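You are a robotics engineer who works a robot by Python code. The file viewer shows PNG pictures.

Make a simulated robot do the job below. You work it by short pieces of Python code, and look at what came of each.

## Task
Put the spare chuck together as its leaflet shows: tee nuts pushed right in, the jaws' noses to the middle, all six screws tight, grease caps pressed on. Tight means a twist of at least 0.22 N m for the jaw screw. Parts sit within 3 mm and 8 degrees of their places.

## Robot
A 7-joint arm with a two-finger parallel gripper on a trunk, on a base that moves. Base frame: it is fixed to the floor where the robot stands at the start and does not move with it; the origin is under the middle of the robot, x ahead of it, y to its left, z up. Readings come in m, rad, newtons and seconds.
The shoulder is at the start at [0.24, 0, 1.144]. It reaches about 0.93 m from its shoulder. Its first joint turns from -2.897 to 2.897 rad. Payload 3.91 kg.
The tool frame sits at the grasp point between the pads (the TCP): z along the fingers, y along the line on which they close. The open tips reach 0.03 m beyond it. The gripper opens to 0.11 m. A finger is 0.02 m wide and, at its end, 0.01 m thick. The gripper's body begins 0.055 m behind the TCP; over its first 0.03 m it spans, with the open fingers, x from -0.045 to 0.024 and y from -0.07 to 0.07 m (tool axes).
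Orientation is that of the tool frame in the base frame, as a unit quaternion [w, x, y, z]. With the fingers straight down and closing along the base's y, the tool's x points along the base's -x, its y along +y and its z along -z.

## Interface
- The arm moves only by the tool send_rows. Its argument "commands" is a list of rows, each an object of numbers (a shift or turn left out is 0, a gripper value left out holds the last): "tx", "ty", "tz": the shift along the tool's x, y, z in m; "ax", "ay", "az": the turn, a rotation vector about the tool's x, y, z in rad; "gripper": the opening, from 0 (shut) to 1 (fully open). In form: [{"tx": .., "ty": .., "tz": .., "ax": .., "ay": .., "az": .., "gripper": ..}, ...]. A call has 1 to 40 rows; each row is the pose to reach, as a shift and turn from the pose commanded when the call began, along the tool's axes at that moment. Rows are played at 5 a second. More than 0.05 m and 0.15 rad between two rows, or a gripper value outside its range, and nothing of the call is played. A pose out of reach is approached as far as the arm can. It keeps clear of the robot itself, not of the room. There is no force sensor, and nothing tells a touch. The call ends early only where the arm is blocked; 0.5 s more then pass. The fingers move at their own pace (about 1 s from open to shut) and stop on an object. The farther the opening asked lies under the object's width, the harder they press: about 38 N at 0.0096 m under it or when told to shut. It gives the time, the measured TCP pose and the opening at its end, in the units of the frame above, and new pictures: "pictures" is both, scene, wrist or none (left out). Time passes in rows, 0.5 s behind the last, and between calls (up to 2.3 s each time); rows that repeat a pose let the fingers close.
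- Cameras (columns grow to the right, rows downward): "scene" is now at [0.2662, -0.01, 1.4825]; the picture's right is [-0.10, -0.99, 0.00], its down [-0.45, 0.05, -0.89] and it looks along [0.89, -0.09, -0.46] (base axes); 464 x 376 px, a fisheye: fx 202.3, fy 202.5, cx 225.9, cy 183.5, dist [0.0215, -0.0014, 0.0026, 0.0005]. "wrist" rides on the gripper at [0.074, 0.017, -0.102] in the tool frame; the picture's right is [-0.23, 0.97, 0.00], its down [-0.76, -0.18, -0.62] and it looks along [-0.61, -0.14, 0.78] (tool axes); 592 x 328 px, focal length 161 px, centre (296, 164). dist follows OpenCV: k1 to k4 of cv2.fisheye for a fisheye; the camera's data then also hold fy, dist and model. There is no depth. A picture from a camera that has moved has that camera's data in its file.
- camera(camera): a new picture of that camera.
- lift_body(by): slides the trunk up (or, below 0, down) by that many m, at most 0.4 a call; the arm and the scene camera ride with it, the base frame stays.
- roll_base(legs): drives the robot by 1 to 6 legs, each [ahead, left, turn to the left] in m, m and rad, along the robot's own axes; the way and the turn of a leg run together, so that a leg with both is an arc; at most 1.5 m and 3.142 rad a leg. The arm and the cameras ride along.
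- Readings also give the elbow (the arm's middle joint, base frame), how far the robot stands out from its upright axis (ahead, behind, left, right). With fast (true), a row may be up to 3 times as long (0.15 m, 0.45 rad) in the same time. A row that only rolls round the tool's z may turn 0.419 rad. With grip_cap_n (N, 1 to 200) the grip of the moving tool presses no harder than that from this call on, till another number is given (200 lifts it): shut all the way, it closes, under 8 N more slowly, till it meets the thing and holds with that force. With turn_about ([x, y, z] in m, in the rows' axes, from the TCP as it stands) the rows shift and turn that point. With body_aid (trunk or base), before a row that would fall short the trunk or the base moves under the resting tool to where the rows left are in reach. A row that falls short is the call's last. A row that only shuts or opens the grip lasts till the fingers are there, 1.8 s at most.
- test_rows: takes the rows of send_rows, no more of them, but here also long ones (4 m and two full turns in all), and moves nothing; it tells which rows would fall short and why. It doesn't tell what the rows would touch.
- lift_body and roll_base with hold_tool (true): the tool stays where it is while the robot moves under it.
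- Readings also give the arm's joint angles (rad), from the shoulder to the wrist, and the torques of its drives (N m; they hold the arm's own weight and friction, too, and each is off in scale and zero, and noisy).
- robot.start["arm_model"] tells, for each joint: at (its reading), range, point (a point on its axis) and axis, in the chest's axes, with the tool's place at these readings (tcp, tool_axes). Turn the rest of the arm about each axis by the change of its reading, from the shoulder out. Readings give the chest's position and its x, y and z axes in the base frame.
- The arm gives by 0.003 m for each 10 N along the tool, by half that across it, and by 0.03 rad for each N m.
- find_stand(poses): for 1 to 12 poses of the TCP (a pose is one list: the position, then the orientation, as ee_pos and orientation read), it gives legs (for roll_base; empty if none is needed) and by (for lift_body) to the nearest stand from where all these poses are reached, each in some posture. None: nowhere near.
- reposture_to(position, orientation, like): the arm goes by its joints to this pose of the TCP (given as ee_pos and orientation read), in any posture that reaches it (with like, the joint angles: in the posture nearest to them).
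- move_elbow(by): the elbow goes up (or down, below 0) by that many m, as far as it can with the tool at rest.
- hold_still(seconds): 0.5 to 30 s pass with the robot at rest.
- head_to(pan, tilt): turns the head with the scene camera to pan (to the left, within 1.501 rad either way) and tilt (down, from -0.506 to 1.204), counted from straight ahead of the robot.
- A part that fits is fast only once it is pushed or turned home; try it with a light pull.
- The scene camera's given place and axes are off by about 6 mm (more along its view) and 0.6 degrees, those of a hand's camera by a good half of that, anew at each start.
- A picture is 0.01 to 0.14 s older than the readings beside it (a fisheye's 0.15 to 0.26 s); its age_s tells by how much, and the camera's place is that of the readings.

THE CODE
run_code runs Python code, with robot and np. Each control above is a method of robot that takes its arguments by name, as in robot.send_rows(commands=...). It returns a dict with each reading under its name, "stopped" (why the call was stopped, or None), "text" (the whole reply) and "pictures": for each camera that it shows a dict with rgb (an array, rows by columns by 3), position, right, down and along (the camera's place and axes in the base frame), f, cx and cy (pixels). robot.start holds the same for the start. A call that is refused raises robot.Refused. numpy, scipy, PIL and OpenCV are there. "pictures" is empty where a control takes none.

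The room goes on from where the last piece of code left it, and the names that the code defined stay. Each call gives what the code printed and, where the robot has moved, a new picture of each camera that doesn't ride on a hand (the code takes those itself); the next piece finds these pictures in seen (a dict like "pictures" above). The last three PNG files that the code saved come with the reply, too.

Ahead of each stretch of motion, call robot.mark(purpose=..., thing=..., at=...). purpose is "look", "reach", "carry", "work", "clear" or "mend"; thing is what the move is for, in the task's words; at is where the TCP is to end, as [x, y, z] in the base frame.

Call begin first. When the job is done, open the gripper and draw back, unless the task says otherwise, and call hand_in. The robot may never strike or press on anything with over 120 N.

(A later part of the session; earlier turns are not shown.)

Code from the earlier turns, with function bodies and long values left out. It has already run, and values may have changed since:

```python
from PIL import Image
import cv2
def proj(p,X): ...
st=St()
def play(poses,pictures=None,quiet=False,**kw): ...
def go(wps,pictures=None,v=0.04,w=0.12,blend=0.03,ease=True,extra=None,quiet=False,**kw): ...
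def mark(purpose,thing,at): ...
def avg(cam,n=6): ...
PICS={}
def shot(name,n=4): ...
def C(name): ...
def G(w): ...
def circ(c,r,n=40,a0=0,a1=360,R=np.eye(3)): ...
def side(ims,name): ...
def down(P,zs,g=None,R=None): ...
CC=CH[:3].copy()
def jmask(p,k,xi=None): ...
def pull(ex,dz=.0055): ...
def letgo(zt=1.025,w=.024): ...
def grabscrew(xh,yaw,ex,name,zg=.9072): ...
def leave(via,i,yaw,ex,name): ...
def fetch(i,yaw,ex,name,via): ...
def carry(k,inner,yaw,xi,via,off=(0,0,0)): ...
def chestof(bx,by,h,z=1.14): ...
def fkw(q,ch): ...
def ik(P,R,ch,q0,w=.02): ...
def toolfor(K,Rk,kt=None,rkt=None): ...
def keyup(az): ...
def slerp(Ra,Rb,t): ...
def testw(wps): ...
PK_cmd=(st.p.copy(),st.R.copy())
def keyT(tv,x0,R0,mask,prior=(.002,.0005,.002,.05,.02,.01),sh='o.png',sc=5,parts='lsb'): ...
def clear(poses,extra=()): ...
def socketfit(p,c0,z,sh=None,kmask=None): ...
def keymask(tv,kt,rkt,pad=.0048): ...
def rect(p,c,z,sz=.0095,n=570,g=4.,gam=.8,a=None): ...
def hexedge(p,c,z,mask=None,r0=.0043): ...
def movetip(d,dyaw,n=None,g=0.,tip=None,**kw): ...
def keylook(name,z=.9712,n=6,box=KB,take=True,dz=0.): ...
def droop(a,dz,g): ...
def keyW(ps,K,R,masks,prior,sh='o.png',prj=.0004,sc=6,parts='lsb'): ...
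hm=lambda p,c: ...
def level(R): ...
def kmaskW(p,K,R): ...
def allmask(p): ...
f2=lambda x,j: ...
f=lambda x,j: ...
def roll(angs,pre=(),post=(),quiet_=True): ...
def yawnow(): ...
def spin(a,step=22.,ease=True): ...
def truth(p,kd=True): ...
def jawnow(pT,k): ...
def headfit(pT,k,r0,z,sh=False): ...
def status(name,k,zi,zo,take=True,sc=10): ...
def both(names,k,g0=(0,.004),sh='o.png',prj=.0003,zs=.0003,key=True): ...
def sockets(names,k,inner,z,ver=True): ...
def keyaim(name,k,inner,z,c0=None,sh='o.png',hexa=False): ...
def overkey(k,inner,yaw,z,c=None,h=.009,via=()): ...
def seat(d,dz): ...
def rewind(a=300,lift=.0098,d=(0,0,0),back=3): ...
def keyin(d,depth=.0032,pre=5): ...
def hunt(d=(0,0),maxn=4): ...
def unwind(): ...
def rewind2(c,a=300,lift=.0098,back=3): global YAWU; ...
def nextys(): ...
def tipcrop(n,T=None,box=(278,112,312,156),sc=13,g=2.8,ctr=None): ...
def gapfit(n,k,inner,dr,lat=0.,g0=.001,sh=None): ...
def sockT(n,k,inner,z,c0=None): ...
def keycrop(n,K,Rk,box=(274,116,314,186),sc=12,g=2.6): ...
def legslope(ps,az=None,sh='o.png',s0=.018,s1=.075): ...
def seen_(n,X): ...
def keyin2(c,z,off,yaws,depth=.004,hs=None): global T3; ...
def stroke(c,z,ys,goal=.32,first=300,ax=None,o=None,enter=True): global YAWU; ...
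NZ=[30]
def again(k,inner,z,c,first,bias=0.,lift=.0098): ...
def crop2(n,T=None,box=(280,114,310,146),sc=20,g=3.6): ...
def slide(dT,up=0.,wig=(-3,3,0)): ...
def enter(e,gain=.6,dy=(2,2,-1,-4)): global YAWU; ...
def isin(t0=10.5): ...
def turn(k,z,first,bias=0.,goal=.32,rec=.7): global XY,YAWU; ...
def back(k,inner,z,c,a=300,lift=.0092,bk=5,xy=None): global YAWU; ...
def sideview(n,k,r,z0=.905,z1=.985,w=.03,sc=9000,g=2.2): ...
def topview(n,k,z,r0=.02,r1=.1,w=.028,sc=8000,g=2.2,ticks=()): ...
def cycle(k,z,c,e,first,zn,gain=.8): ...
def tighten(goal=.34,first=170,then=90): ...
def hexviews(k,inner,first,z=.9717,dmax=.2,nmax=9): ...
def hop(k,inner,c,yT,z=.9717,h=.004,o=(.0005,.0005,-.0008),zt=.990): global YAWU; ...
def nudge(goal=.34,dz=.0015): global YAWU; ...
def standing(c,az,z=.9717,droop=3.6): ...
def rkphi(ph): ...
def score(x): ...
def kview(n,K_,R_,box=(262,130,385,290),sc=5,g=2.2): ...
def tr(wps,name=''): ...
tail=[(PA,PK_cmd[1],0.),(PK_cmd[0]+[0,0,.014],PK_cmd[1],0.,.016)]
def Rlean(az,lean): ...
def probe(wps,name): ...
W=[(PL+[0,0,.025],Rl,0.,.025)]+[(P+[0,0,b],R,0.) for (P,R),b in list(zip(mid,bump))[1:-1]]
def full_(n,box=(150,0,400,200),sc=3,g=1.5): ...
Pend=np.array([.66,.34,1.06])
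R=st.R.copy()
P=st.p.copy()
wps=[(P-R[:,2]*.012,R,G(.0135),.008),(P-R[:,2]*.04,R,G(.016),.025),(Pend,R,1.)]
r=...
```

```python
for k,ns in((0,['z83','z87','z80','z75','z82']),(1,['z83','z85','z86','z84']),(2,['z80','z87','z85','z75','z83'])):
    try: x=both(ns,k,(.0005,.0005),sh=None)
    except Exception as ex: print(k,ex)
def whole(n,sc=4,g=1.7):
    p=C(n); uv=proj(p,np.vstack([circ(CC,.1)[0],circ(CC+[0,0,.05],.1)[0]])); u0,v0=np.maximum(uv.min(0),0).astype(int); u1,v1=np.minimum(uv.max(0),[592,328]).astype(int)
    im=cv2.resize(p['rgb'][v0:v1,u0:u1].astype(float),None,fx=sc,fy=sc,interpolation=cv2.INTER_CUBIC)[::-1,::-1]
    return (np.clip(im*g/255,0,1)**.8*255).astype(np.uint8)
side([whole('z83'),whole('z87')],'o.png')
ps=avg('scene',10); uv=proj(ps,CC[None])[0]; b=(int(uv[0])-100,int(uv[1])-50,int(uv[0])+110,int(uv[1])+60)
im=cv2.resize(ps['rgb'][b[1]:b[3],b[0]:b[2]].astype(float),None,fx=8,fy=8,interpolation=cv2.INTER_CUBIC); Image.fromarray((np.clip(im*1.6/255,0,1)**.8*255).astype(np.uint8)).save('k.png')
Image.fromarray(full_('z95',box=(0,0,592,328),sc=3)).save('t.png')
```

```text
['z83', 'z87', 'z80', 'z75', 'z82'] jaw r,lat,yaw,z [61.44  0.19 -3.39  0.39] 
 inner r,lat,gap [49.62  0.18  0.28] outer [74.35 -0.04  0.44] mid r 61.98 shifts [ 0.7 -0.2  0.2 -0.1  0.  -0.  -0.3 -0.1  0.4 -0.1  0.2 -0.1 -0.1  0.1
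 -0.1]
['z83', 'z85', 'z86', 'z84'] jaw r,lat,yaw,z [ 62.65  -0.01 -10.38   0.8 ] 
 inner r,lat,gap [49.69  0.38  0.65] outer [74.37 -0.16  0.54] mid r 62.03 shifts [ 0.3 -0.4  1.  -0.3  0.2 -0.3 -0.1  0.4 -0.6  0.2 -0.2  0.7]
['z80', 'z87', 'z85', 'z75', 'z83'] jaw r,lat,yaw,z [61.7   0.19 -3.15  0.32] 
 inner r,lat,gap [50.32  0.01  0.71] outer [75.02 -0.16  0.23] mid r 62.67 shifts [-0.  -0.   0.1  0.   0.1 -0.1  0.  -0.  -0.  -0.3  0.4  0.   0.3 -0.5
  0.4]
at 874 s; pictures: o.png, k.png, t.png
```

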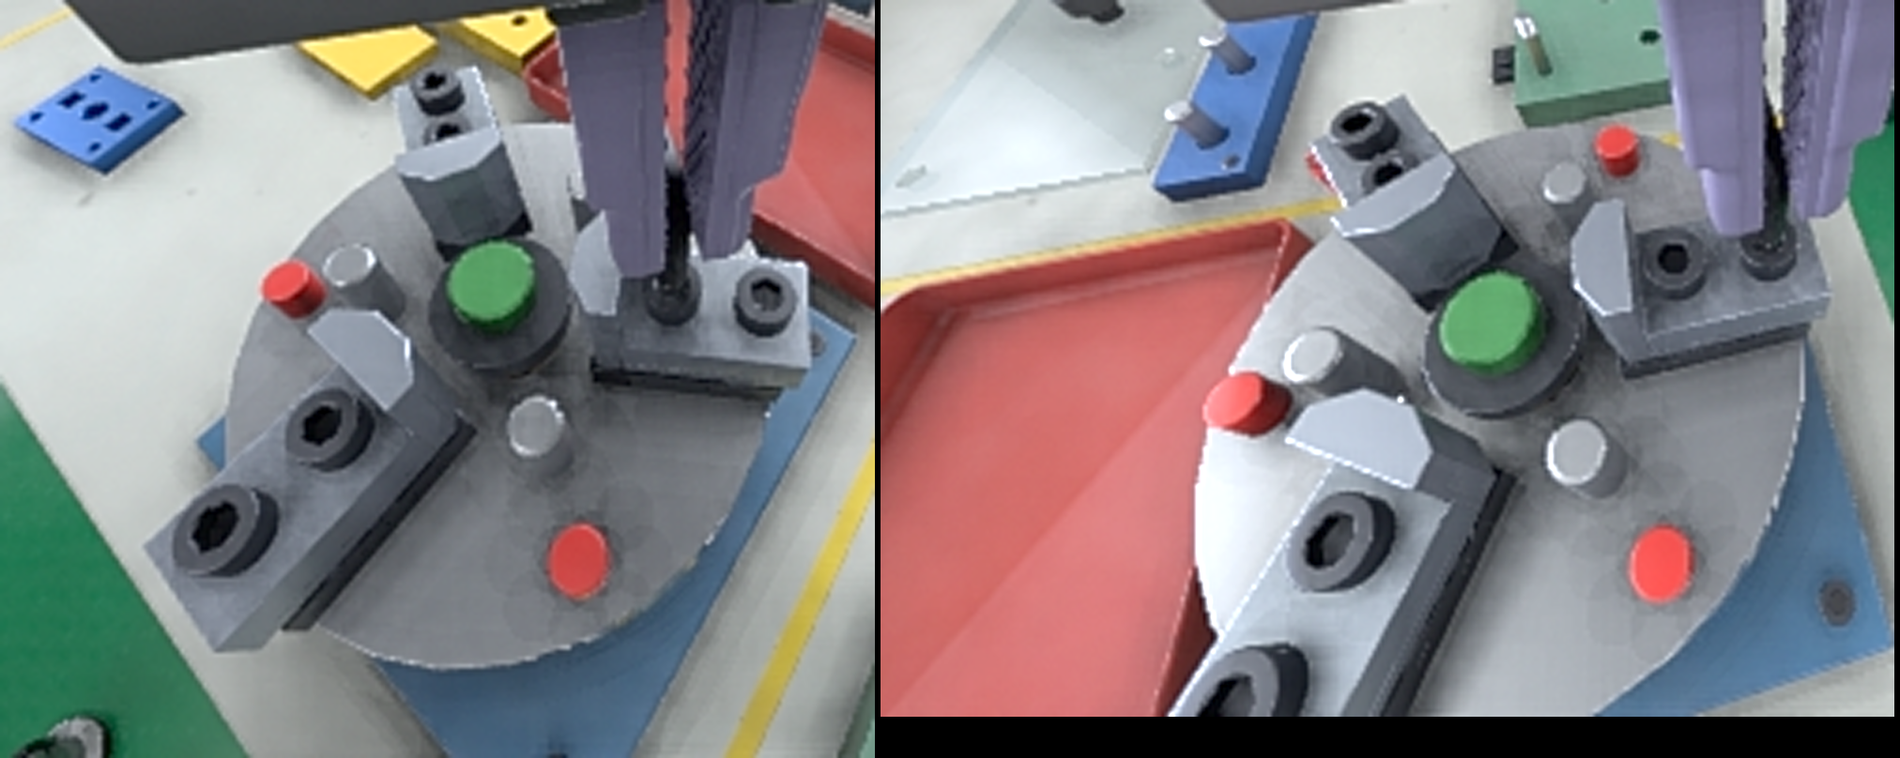

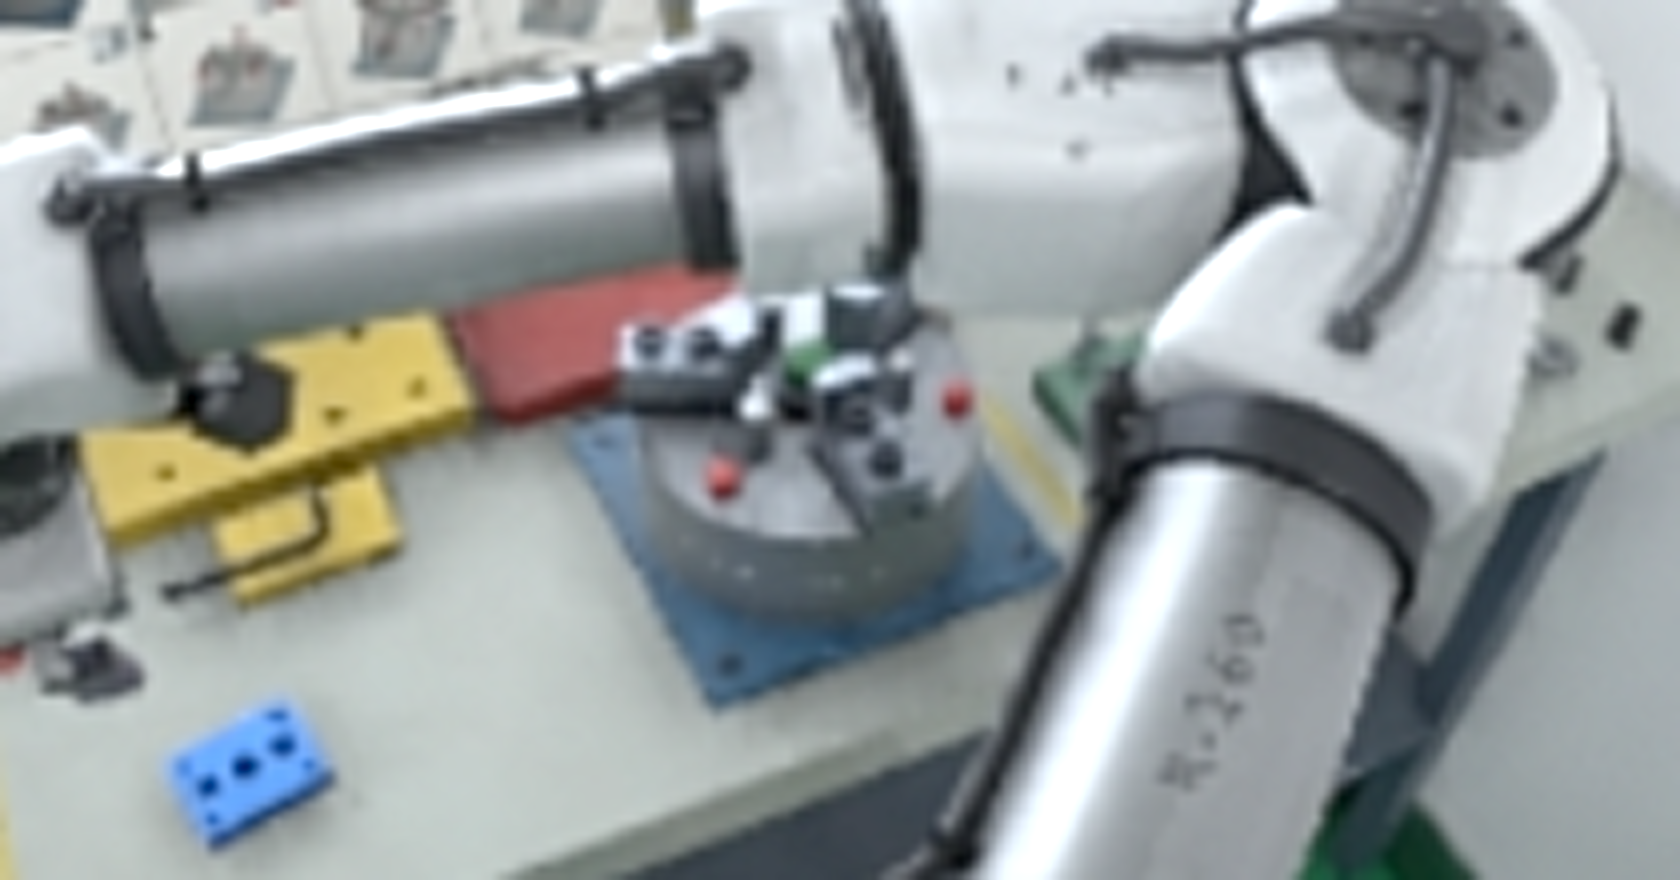

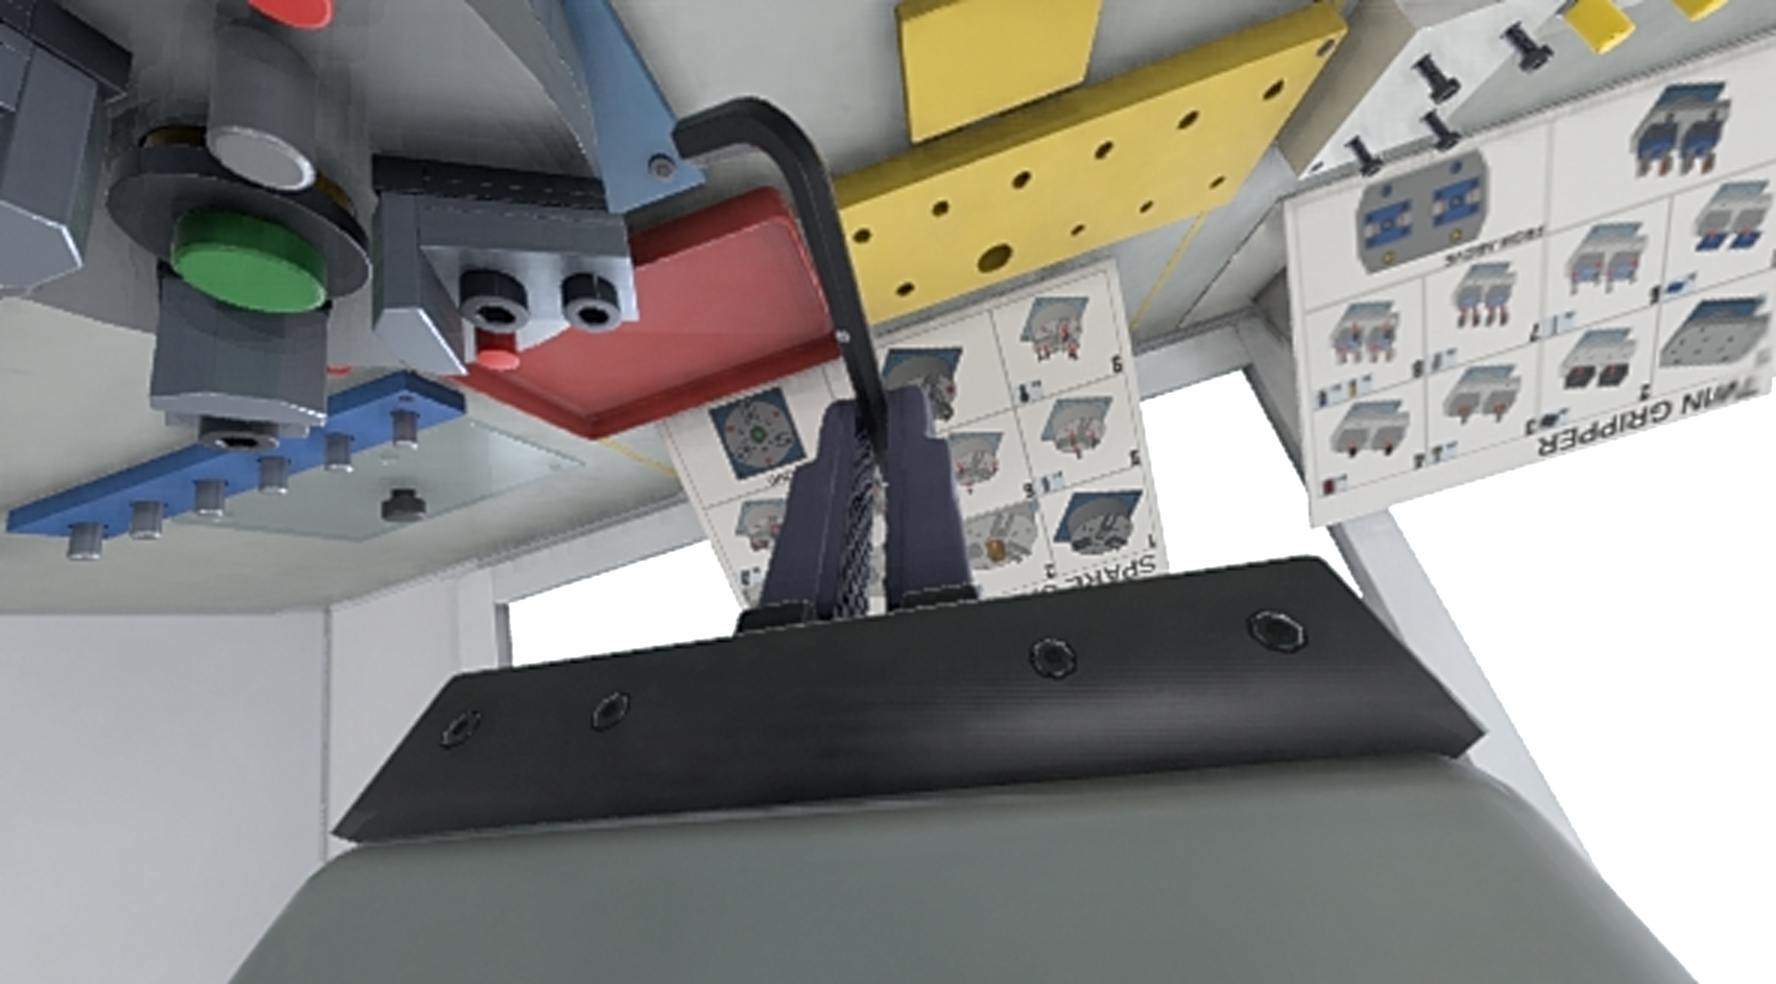

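Request:
hand_in()

```text
Handed in.
```

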